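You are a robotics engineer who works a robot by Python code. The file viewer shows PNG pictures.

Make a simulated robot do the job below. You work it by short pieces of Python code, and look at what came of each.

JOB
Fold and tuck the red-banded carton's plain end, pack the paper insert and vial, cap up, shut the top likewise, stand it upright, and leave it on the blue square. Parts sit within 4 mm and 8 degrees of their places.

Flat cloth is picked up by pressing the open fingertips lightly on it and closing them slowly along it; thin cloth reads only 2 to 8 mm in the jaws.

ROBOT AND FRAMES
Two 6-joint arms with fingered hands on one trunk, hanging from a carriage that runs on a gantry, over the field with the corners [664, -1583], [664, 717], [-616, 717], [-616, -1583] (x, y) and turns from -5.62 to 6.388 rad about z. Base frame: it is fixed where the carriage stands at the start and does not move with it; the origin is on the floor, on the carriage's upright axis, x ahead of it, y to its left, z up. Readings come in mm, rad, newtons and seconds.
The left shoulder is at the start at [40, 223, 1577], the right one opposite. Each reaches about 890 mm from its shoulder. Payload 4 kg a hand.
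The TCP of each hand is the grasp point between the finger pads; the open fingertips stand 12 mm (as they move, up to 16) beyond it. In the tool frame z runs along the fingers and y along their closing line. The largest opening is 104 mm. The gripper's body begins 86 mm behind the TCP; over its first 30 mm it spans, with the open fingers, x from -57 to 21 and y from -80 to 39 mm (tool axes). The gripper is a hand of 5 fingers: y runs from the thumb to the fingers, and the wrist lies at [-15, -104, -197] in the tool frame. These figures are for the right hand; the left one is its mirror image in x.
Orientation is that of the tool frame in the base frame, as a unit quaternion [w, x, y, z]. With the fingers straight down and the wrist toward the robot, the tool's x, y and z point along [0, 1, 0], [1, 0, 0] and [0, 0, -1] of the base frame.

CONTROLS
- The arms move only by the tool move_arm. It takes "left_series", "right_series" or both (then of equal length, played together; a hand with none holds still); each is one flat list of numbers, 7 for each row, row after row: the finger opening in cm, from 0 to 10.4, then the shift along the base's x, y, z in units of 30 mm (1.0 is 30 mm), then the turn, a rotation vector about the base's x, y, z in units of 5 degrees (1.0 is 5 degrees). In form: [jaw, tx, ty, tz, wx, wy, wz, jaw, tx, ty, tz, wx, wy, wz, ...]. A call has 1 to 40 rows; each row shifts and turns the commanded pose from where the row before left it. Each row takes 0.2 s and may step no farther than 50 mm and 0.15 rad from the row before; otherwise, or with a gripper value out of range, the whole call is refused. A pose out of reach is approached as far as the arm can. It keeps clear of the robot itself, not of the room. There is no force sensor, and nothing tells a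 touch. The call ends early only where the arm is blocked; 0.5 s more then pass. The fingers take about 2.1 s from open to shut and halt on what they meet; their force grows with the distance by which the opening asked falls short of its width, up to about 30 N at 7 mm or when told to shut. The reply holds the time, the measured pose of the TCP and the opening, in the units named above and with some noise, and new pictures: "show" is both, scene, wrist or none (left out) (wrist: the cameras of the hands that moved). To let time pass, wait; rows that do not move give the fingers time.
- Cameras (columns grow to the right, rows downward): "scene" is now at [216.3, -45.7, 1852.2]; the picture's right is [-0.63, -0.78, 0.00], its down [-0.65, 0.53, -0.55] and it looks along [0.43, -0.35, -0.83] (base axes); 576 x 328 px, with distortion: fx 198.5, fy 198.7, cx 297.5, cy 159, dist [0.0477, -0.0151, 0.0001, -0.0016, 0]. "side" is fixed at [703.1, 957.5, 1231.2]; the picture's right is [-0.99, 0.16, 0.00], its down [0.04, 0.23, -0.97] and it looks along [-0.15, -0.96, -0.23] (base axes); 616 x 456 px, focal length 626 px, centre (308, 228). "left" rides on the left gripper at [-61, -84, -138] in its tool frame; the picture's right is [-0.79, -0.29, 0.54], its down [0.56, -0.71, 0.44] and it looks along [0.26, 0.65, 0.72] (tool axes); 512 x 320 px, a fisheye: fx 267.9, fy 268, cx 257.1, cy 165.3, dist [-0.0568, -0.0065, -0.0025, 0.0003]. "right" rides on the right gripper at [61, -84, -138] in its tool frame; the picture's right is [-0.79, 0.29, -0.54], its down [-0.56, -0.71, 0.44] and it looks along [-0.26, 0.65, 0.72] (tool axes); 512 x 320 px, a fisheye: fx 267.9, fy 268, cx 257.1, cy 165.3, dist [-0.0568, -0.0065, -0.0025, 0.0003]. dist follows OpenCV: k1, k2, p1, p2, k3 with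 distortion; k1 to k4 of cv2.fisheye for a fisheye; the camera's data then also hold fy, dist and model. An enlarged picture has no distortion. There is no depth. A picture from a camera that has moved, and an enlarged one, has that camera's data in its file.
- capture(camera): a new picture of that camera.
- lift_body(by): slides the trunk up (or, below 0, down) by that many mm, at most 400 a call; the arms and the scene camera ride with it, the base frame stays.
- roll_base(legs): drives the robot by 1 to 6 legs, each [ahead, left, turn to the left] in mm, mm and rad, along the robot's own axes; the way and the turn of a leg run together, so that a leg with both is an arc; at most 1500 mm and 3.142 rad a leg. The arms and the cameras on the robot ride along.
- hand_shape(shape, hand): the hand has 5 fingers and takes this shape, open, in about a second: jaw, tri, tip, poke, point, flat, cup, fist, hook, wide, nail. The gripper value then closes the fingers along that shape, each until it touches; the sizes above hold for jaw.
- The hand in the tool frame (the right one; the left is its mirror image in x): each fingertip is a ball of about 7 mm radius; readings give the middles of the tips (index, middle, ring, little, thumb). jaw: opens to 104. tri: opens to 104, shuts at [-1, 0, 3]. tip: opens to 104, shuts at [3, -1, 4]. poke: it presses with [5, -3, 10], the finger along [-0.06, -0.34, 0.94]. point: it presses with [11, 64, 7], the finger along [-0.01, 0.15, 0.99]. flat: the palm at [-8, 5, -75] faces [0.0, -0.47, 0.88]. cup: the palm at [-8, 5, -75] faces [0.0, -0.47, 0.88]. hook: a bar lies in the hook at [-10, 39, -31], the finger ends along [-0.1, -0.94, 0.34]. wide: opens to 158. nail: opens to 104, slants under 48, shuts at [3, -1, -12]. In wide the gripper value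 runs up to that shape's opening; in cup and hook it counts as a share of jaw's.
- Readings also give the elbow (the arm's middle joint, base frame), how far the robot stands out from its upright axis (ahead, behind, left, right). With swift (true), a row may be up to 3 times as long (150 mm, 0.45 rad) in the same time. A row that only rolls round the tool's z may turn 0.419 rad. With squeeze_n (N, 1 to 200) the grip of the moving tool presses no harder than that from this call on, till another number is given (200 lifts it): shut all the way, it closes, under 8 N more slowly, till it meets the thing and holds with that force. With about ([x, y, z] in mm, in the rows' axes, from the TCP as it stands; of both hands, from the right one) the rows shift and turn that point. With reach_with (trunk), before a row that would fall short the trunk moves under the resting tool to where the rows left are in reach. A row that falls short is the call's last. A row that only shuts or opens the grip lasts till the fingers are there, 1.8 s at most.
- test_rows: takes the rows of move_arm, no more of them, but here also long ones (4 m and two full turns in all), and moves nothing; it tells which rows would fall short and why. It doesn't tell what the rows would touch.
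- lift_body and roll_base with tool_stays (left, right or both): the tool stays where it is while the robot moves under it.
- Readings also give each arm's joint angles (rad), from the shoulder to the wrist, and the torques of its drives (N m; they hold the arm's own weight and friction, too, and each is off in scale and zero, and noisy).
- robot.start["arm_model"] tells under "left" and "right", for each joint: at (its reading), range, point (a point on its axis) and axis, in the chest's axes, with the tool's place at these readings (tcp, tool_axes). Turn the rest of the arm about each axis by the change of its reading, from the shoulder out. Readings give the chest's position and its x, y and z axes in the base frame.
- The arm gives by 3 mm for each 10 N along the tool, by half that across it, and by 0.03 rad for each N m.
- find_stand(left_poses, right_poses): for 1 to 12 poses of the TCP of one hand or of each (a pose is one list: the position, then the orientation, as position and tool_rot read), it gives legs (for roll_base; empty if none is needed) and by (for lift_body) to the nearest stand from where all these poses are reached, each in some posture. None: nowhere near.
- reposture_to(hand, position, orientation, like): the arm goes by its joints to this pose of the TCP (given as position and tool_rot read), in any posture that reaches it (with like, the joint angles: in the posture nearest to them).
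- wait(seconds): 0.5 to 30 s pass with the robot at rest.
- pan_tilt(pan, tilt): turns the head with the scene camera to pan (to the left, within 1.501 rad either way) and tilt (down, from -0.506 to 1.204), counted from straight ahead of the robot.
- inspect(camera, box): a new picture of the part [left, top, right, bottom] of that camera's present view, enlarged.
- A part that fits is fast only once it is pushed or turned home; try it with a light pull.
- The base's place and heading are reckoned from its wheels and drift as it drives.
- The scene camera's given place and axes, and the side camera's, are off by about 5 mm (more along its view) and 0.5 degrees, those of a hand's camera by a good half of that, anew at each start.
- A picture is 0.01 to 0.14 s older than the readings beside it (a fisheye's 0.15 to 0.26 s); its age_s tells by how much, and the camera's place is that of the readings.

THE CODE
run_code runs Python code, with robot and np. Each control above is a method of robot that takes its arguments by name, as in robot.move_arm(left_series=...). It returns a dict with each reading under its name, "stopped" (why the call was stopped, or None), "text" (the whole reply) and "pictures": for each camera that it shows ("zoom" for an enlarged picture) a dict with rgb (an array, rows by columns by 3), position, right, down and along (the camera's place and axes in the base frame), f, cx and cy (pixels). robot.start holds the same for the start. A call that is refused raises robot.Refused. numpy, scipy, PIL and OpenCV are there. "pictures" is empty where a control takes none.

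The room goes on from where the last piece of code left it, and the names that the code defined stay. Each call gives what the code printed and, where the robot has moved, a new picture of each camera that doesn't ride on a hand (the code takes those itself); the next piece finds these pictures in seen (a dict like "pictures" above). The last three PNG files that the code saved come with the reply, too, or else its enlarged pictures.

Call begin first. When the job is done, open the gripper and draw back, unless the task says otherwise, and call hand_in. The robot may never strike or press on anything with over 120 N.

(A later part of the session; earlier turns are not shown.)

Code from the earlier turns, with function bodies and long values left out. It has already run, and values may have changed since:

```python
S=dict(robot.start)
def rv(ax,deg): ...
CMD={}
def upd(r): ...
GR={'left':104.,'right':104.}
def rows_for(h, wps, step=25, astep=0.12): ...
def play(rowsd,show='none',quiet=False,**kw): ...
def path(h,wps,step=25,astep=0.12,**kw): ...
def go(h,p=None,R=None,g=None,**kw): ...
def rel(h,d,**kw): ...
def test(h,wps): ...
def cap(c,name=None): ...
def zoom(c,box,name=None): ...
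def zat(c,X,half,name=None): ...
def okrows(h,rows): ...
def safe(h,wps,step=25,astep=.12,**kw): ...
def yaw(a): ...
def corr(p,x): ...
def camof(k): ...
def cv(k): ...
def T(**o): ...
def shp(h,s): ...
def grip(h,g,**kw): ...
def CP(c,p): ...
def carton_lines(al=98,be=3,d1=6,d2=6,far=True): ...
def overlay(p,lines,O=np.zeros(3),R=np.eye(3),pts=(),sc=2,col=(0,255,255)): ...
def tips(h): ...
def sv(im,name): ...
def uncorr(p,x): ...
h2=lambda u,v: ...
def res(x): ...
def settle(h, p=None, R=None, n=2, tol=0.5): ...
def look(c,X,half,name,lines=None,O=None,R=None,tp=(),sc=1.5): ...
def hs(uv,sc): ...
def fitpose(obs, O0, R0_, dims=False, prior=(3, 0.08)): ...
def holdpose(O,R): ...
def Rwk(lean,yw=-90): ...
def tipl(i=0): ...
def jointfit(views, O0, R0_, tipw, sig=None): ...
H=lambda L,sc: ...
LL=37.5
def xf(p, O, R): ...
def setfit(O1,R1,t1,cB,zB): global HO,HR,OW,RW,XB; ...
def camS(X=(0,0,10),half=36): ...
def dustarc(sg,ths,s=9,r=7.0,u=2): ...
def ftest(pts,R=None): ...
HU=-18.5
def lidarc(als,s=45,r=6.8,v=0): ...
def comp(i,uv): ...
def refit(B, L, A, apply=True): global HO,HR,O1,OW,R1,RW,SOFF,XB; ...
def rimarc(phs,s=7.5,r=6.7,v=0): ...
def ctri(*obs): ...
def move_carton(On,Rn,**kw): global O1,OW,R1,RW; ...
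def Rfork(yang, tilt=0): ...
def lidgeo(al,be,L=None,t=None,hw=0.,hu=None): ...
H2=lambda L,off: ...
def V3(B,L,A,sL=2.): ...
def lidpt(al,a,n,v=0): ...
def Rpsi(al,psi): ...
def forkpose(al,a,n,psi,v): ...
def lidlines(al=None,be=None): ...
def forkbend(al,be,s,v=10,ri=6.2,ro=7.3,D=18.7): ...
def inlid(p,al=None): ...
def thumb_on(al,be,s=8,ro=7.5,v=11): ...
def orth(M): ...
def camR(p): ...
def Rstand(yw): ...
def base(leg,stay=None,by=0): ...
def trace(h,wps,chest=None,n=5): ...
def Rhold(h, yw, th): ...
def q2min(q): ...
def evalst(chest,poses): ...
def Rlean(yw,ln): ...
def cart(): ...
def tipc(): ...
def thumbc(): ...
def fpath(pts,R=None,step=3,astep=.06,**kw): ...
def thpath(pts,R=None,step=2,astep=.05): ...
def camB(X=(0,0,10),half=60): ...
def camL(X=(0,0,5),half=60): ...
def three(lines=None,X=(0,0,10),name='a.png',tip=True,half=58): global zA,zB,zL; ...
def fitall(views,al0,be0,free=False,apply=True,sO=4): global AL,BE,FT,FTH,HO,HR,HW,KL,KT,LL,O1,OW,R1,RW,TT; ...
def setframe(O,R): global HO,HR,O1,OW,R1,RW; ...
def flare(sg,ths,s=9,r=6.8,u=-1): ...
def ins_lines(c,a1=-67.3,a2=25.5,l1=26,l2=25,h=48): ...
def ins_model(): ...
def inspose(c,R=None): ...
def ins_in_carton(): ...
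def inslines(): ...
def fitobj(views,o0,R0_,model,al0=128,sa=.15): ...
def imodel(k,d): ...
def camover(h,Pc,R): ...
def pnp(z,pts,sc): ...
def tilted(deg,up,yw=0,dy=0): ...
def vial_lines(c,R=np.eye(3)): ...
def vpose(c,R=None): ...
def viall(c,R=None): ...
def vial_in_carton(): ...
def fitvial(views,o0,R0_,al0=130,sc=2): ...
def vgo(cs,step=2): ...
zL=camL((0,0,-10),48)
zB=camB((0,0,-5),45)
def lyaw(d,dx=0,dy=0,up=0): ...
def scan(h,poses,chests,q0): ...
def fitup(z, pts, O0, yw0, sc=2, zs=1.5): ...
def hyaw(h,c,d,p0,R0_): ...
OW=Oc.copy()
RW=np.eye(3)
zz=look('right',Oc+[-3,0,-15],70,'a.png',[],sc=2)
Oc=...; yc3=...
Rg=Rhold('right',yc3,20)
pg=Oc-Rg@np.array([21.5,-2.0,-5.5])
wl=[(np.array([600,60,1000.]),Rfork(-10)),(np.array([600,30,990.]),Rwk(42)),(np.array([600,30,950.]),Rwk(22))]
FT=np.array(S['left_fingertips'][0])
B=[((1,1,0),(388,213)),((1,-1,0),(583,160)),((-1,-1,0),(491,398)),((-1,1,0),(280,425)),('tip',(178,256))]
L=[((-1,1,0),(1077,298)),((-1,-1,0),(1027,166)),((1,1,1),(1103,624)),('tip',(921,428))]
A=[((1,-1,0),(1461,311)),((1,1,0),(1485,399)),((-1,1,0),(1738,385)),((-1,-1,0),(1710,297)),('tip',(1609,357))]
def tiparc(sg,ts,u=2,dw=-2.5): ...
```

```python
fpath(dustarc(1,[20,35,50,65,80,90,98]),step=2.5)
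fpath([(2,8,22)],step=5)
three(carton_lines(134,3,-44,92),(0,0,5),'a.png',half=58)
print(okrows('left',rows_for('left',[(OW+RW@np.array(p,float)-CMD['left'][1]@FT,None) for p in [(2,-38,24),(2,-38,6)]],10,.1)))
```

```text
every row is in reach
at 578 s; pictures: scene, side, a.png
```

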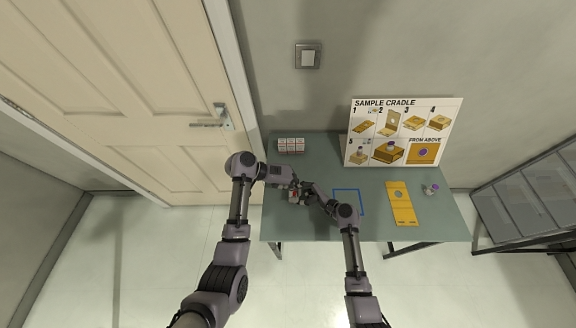

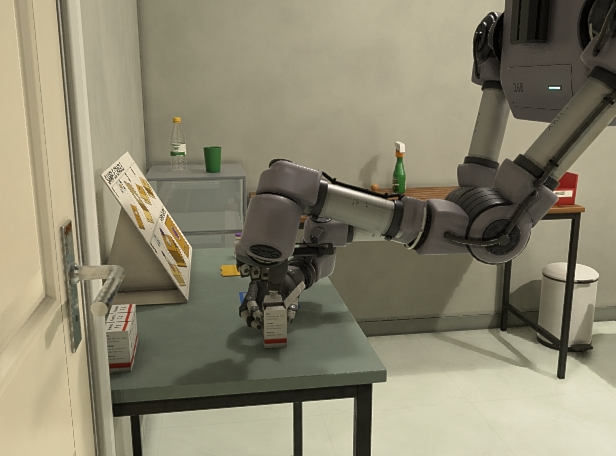

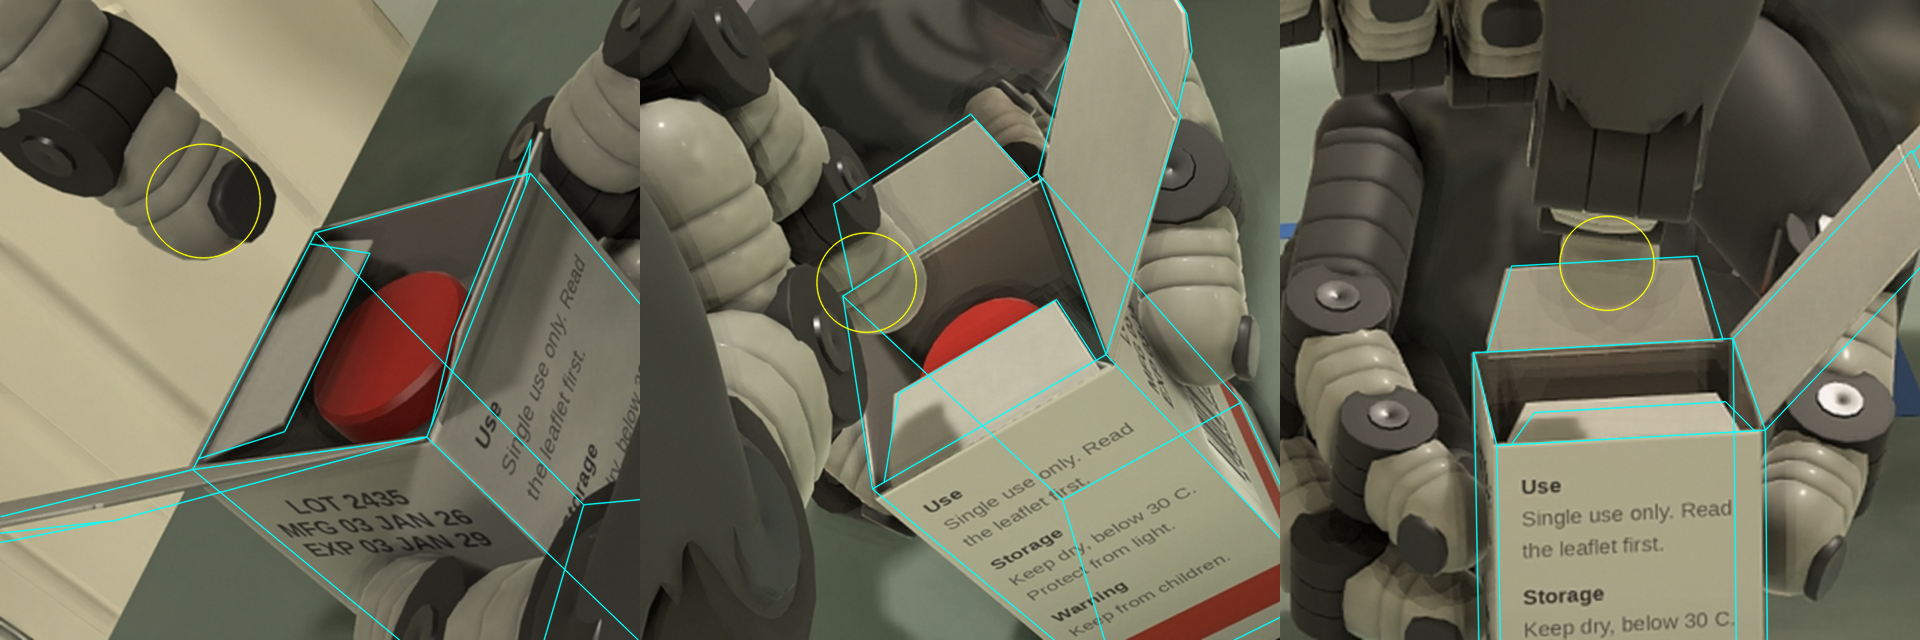

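```python
fpath(dustarc(1,[92,103]),step=3)
fpath([(2,8,22),(2,-37,23)],step=6)
fpath([(2,-38,15)],step=4)
three(carton_lines(134,3,-44,92),(0,-15,8),'a.png',half=64)
```

```text
at 584 s; pictures: scene, side, a.png
```

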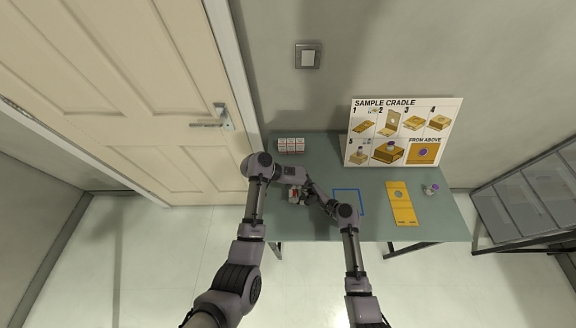

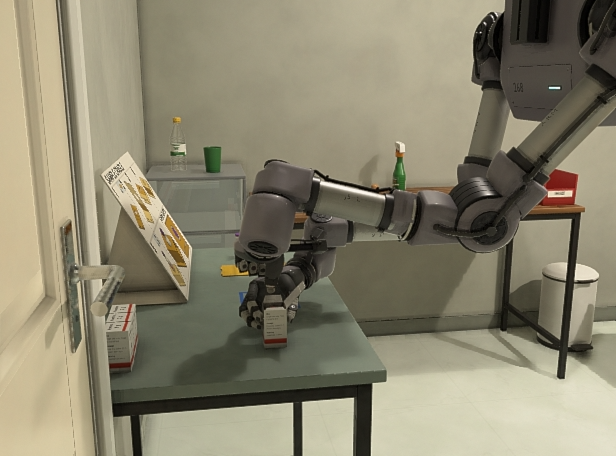

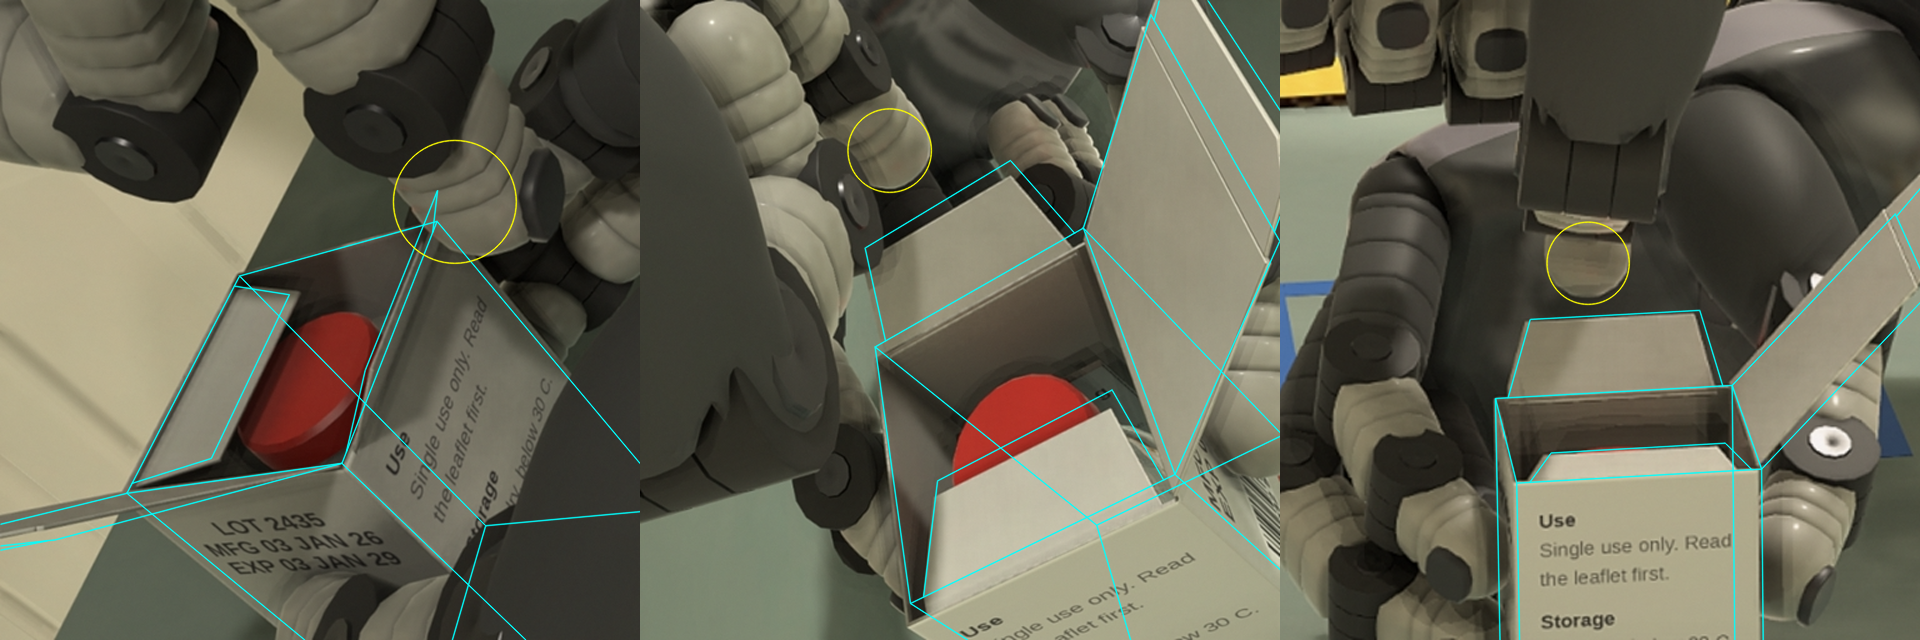

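```python
fpath([(2,-38,6.5)]+tiparc(-1,[42,30,15,0])+dustarc(-1,[8],r=6.4,u=3),step=3)
three(carton_lines(134,3,8,92),(0,-10,8),'a.png',half=60)
fpath(dustarc(-1,[20,35,50,65,80,90,97],r=6.6,u=3),step=2.5)
fpath([(3,-8,24)],step=5)
three(carton_lines(134,3,92,92),(0,0,5),'b.png',half=58)
```

```text
at 593 s; pictures: scene, side, a.png, b.png
```

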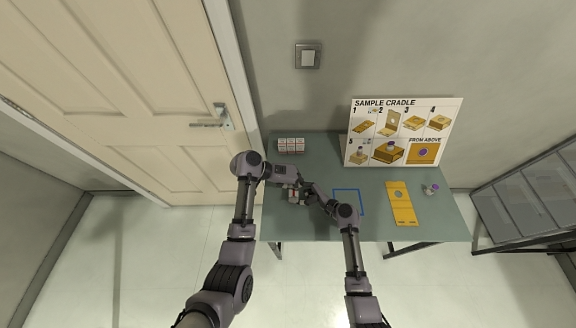

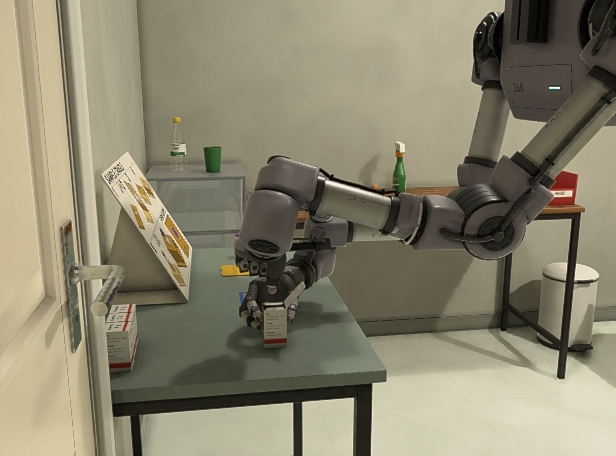

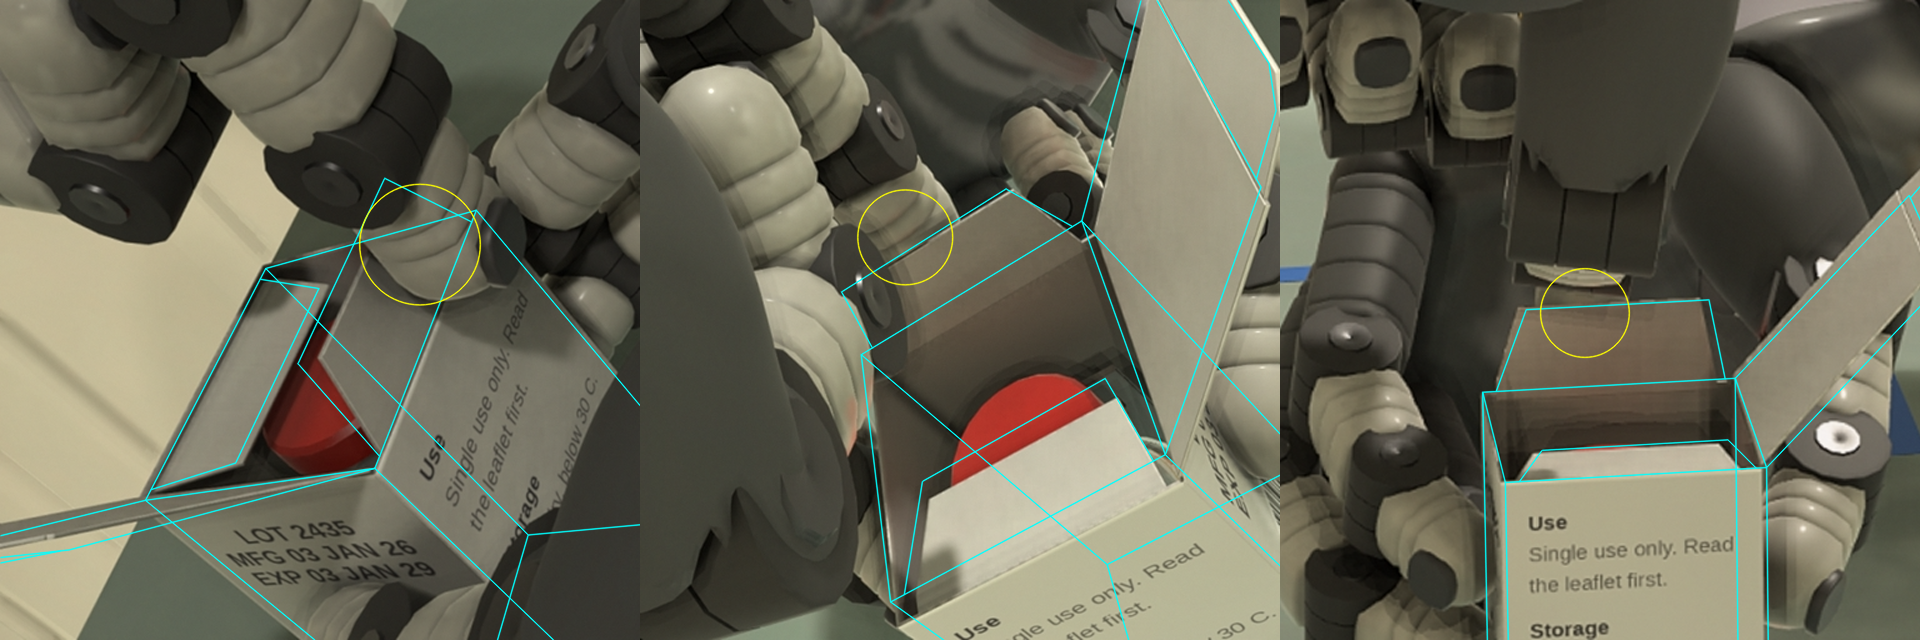

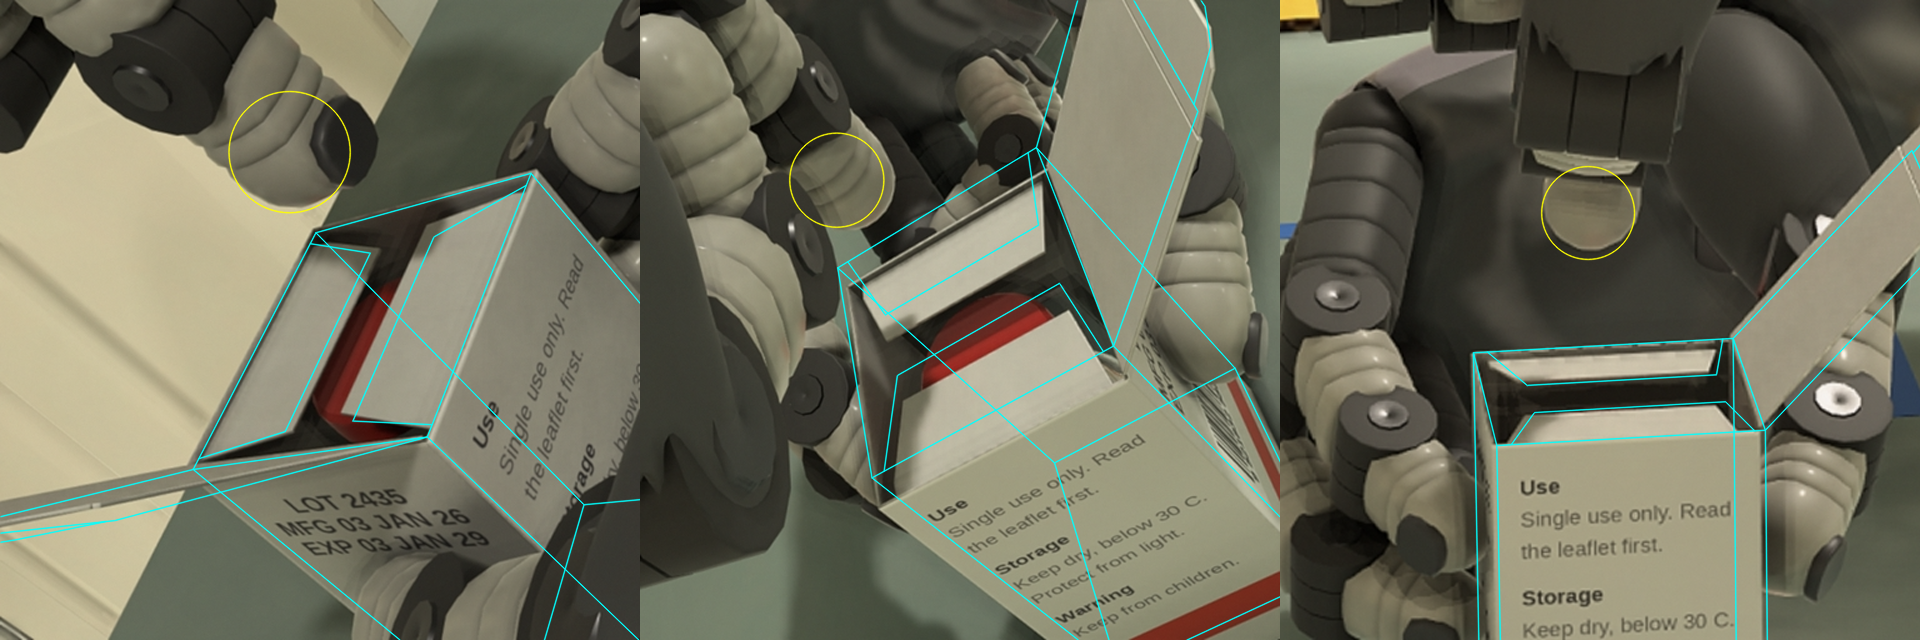

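```python
def lidtip(als,v=6,r=6.8,dw=-2.5): return [(HU+48.6*np.cos(np.radians(a-.7))-r,v,48.6*np.sin(np.radians(a-.7))+dw) for a in als]
fpath([(3,0,56),(-63,6,56),(-63,6,33)],step=7)
three(lidlines(133,3),(-35,0,25),'a.png',half=64)
```

```text
at 598 s; pictures: scene, side, a.png
```

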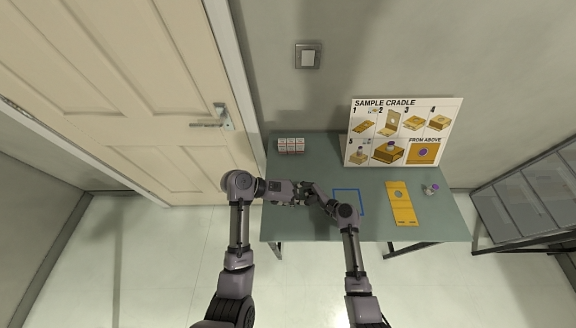

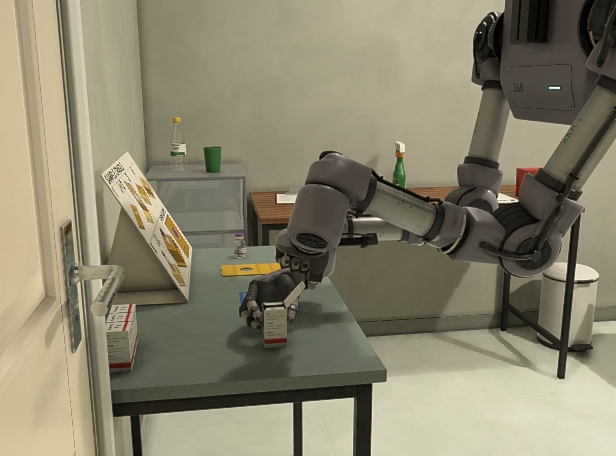

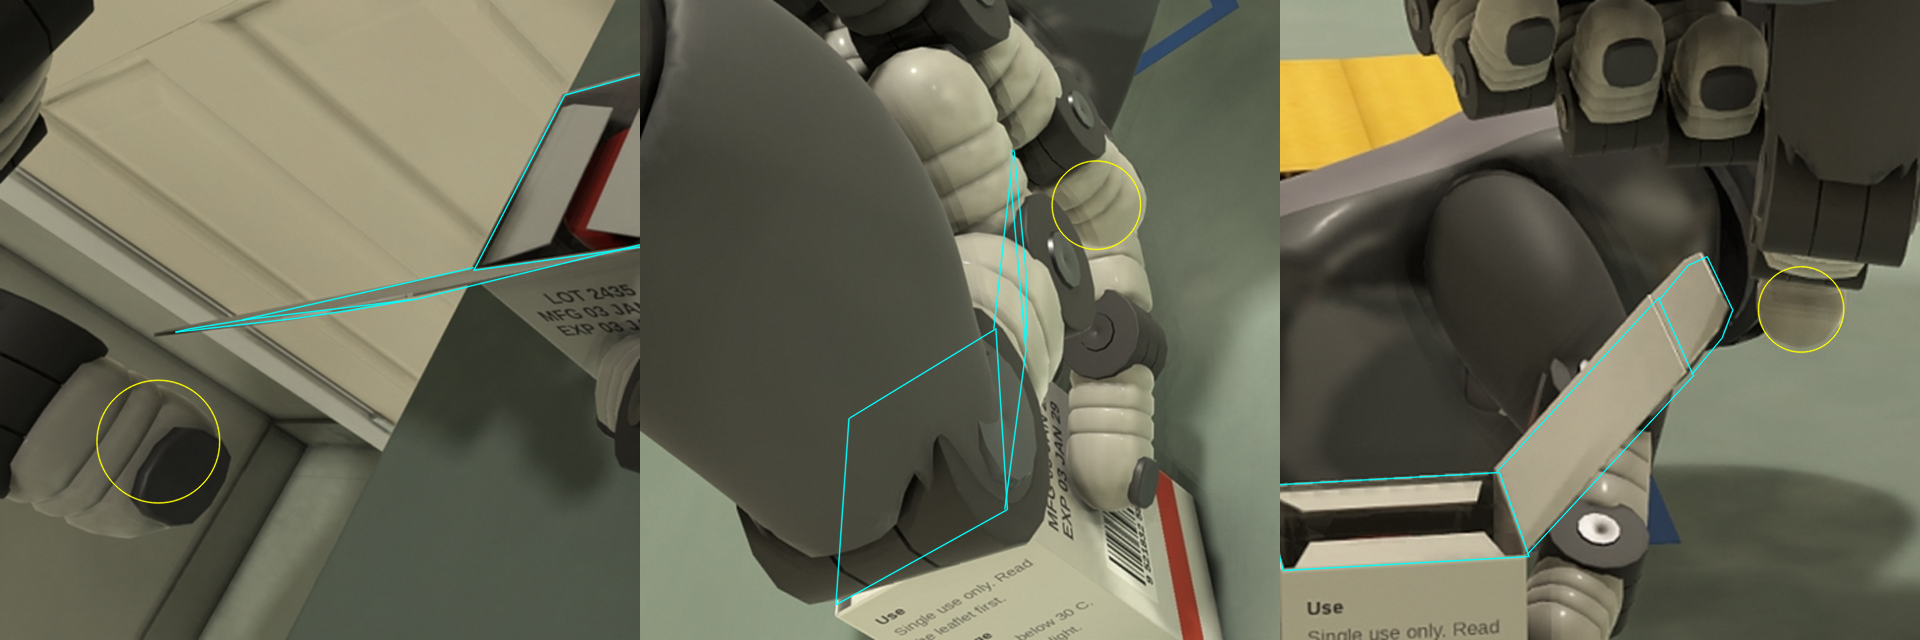

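```python
fpath(lidtip([133,125,117,109,102,95],dw=-3),step=3)
p=tipc(); fpath([p+[-6,0,0]],step=3)
three(lidlines(95,3),(-18,0,25),'a.png',half=64)
```

```text
at 603 s; pictures: scene, side, a.png
```

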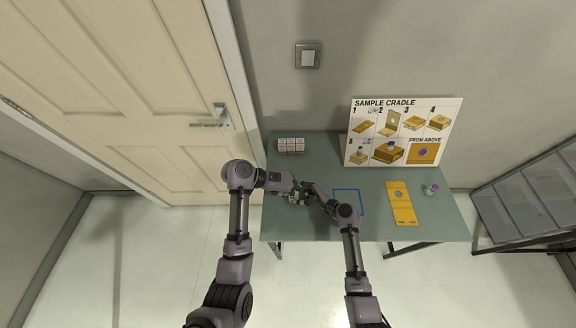

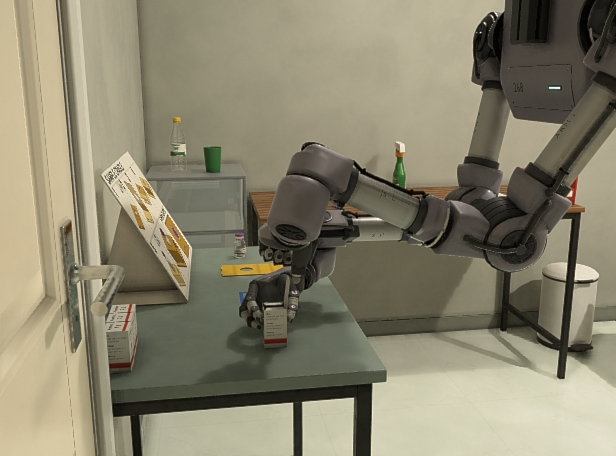

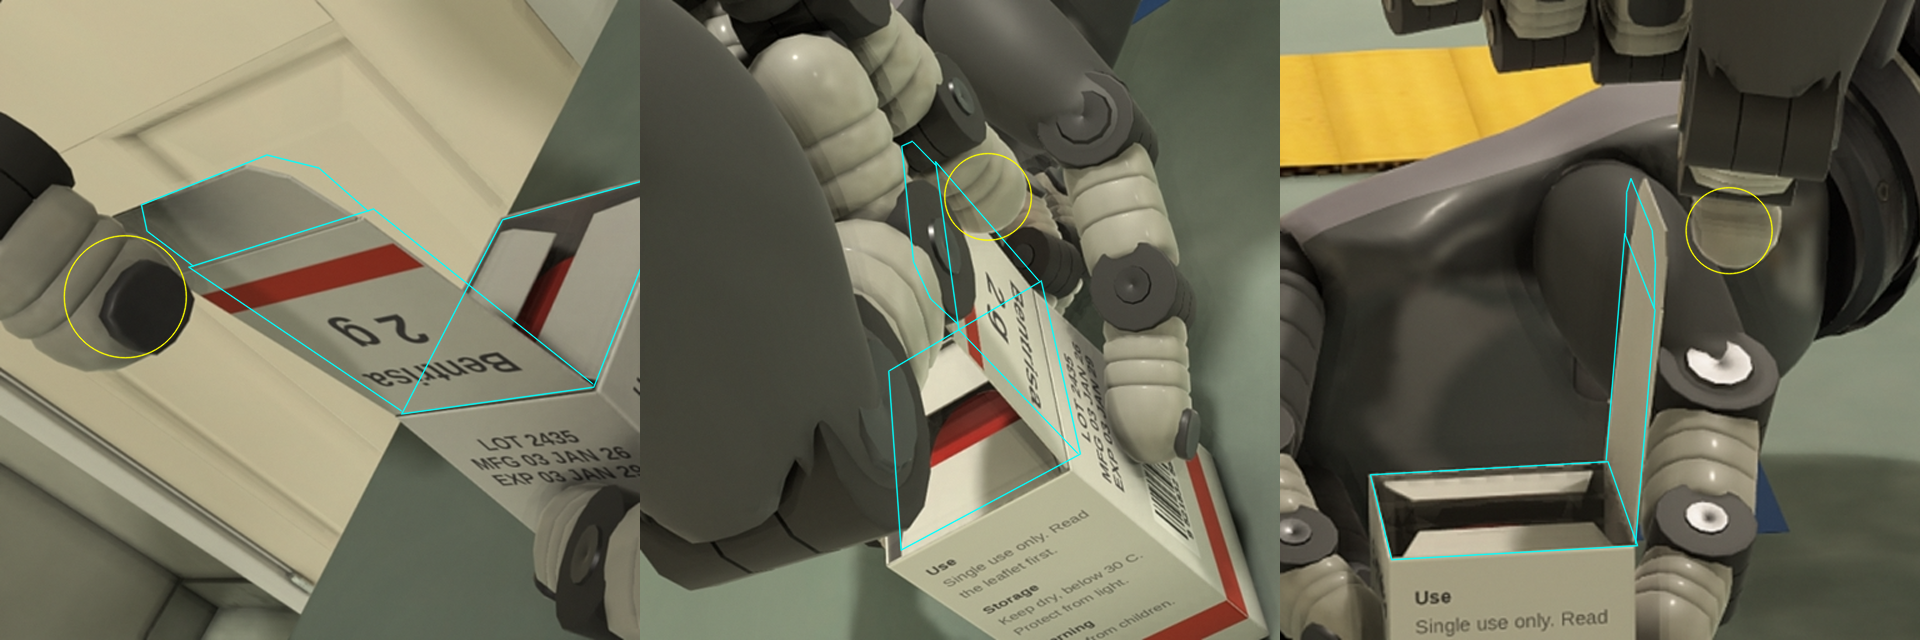

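```python
fpath([(-38,10,65),(-30,70,85)],step=12)
p=CMD['left'][0].copy()
wl=[(p,Rwk(42)),(p+[0,10,0],Rfork(-10))]
trace('left',wl,n=8)
safe('left',wl,step=20,astep=.1,quiet=True)
shp('left','tip'); grip('left',4.5,squeeze_n=10); upd(robot.wait(seconds=1))
FT=np.array(S['left_fingertips'][0]); FTH=np.array(S['left_fingertips'][4]); print(FT,FTH,np.linalg.norm(FT-FTH),S['left_gripper_width'])
a0=97.5; AL,BE=a0,3
safe('left',[forkpose(a0,LL-2,8.2,-75,60),forkpose(a0,LL-2,8.2,-75,36)],step=10,astep=.08)
three(lidlines(a0,3),(-18,10,28),'a.png',half=64)
```

```text
1.0 [ 0.39  0.14  1.55  1.53 -1.63 -1.21] err 0.000
1.0 [ 0.02  0.14  1.79  1.41 -0.95  0.52] err 0.000
[-5.4  7.9  4. ] [-0.1 -9.8  2.9] 18.509186908127546 2.8
left pos [579.2   9.  904.2] err [0.44 1.19 0.64] aerr [ 0.35 -0.23  0.24] w 2.5 q [ 0.04 -0.    1.69  1.17 -1.04  0.68]
at 618 s; pictures: scene, side, a.png
```

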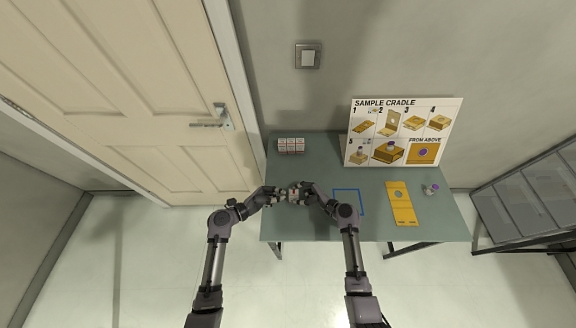

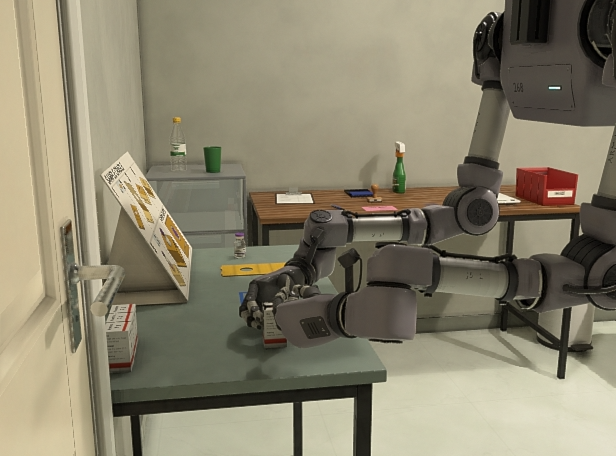

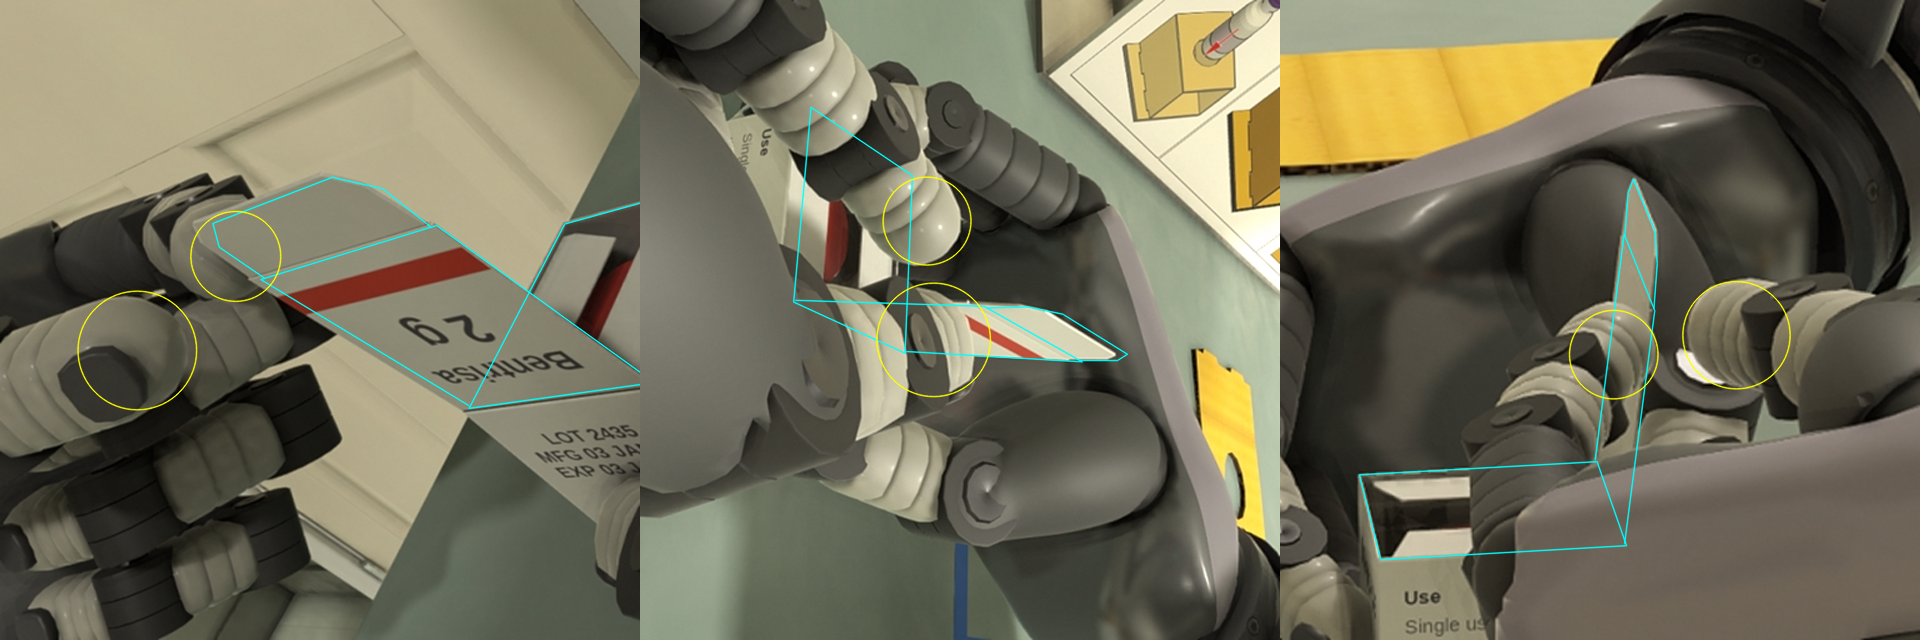

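```python
safe('left',[forkpose(a0,LL-2,8.2,-75,28)],step=4,quiet=True)
three([],(-20,10,28),'a.png',half=58,tip=False)
sv(np.hstack([overlay(z,lidlines(a0,3),pts=[(tipc(),6.6),(thumbc(),8.)],sc=1.25) for z in (zB,zL)]),'b.png')
```

```text
at 620 s; pictures: scene, side, a.png, b.png
```

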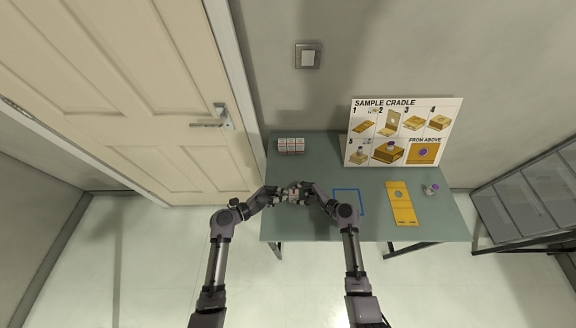

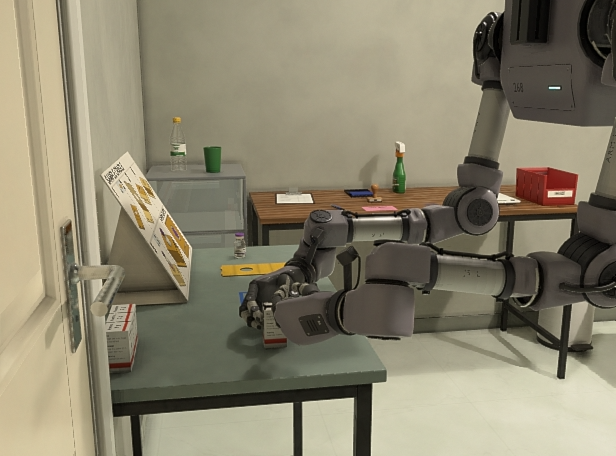

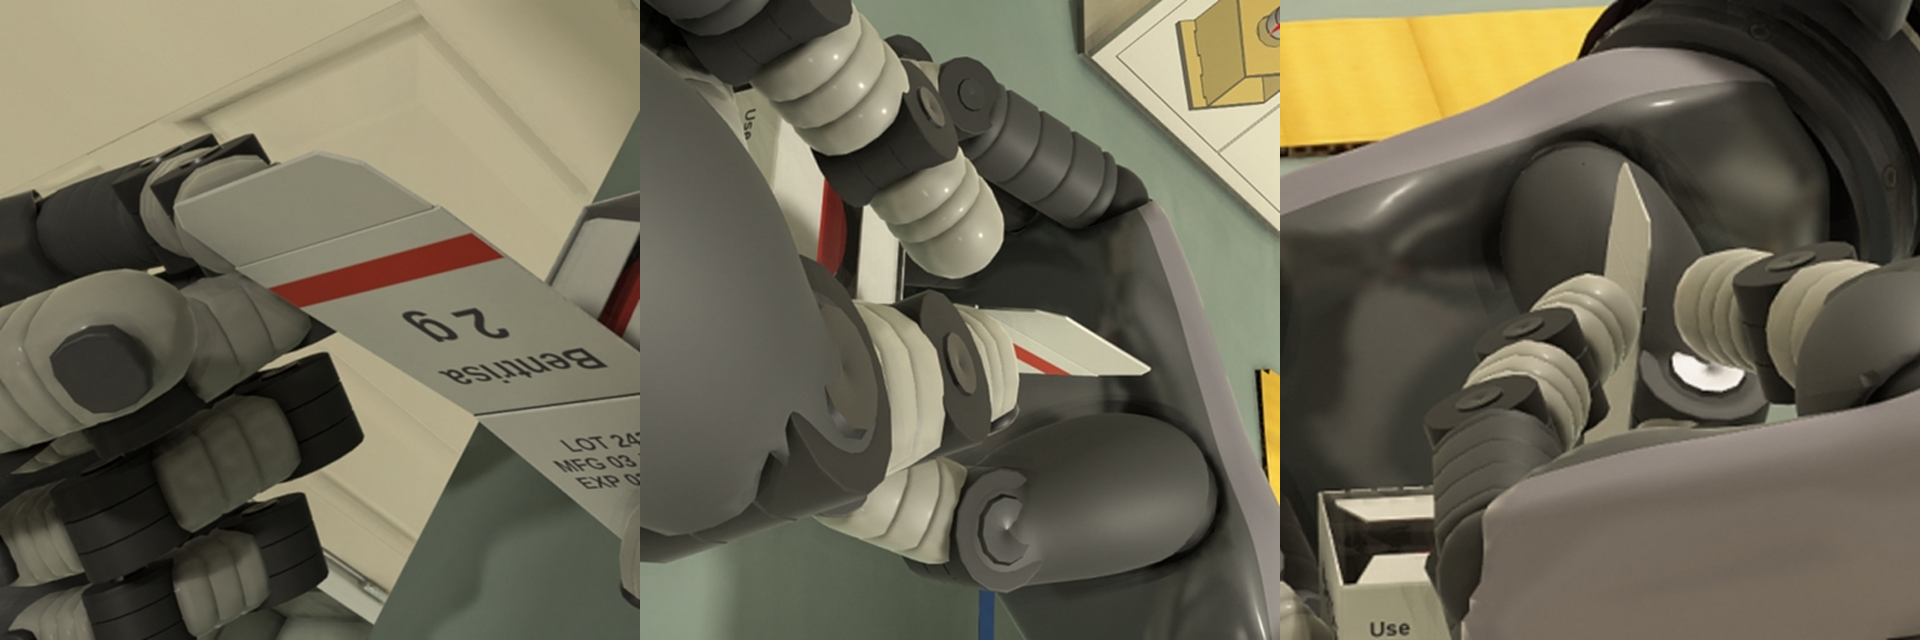

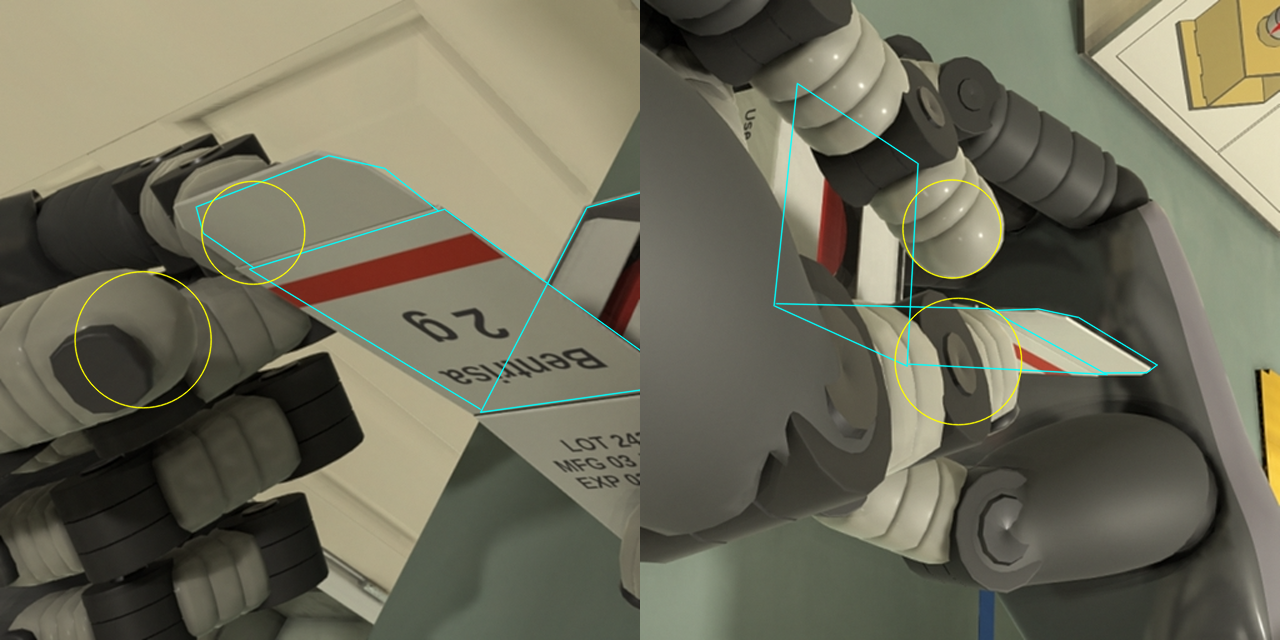

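```python
B=[((-1,1,0),(474,416)),((1,1,0),(581,204)),(('c',1),(234,265)),(('c',-1),(441,206)),(('t',1),(176,205)),(('t',-1),(318,152)),('thumb',(131,334)),('tip',(233,215))]
L=[('tip',(953,228)),('thumb',(958,360)),(('c',1),(977,305)),(('t',1),(1063,316)),(('t',-1),(1150,370))]
A=[('tip',(1590,322)),('thumb',(1727,301)),((1,-1,0),(1319,492)),((1,1,0),(1342,586)),(('t',-1),(1624,163)),(('t',1),(1650,215))]
fitall(V3(B,L,A),a0,3)
print(inlid(tipc()),inlid(thumbc()),np.linalg.norm(FT-FTH))
```

```text
O [-1.95 -2.55  1.32] rot [ 0.61 -0.3  -0.04] tip [-14.61  26.9   38.68] (was [-15.04  28.    36.85] ) thumb [-32.89  27.13  40.25]
al,be 96.9 -0.0 C [-23.04   0.    37.83] T [-24.34   0.    48.59]
res [-0.5 -0.6  0.5  0.4  0.9  0.1 -1.1 -0.7  1.1 -0.3 -0.7  0.7 -0.9 -0.9  0.8  1.4  0.5 -1.2 -0.1  0.7 -0.5  0.5  3.1  2.  -3.  -2.2  0.5 -0.6 -0.6
  1.  -0.2  0.7  0.4 -1.3  0.5 -1.1 -0.7  1.6]
OW [602.79 -30.83 866.38] up [-0.   -0.01  1.  ]
[-0.14  8.47 26.9 ] [ 3.6  -9.49 27.13] 18.35437664051682
at 620 s; pictures: none, as the robot has not moved
```

```python
a0=AL
safe('left',[forkpose(a0,LL-2,8.2,-75,27),forkpose(a0,LL-2,8.2,-75,10)],step=3,quiet=True)
safe('left',[forkpose(a0,LL-4,7.6,-55,10)],step=2,astep=.05,quiet=True)
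safe('left',[forkbend(a0,b,s) for b,s in ((11,8),(20,8.5),(30,9))],step=2,astep=.05,quiet=True)
three(lidlines(a0,30),(-18,5,30),'a.png',half=56)
```

```text
at 627 s; pictures: scene, side, a.png
```

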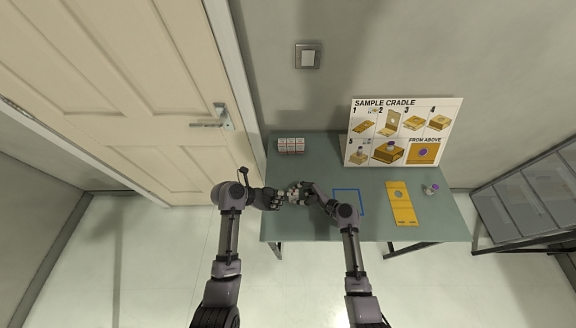

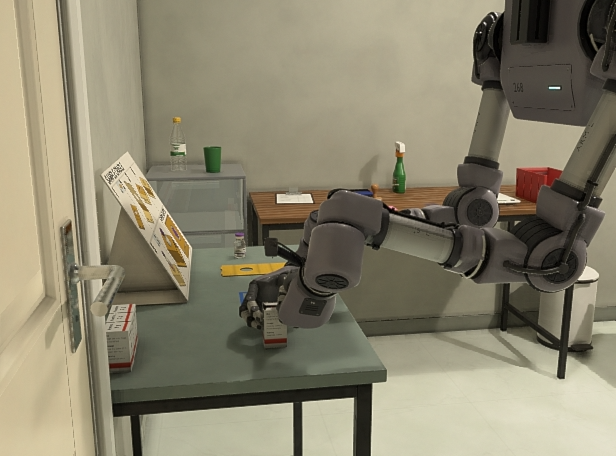

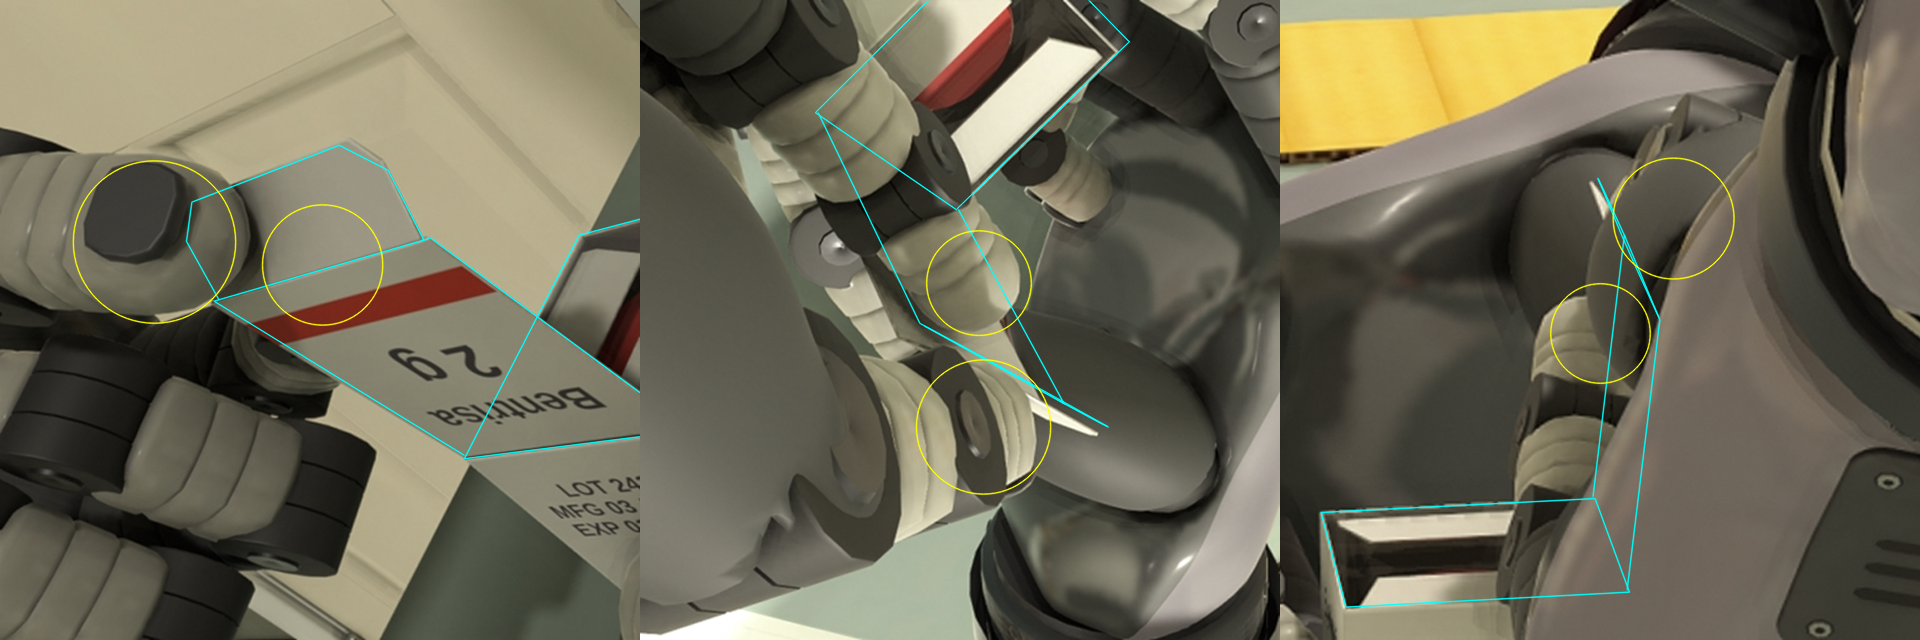

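```python
safe('left',[forkbend(a0,42,9.3),forkbend(a0,52,8.5,v=11),forkbend(a0,65,8,v=12)],step=2,astep=.05,quiet=True)
three(lidlines(a0,65),(-15,5,30),'a.png',half=56)
safe('left',[forkbend(a0,80,7.5,v=12,ri=7)],step=2,astep=.05,quiet=True)
three(lidlines(a0,80),(-15,5,30),'b.png',half=56)
```

```text
at 632 s; pictures: scene, side, a.png, b.png
```

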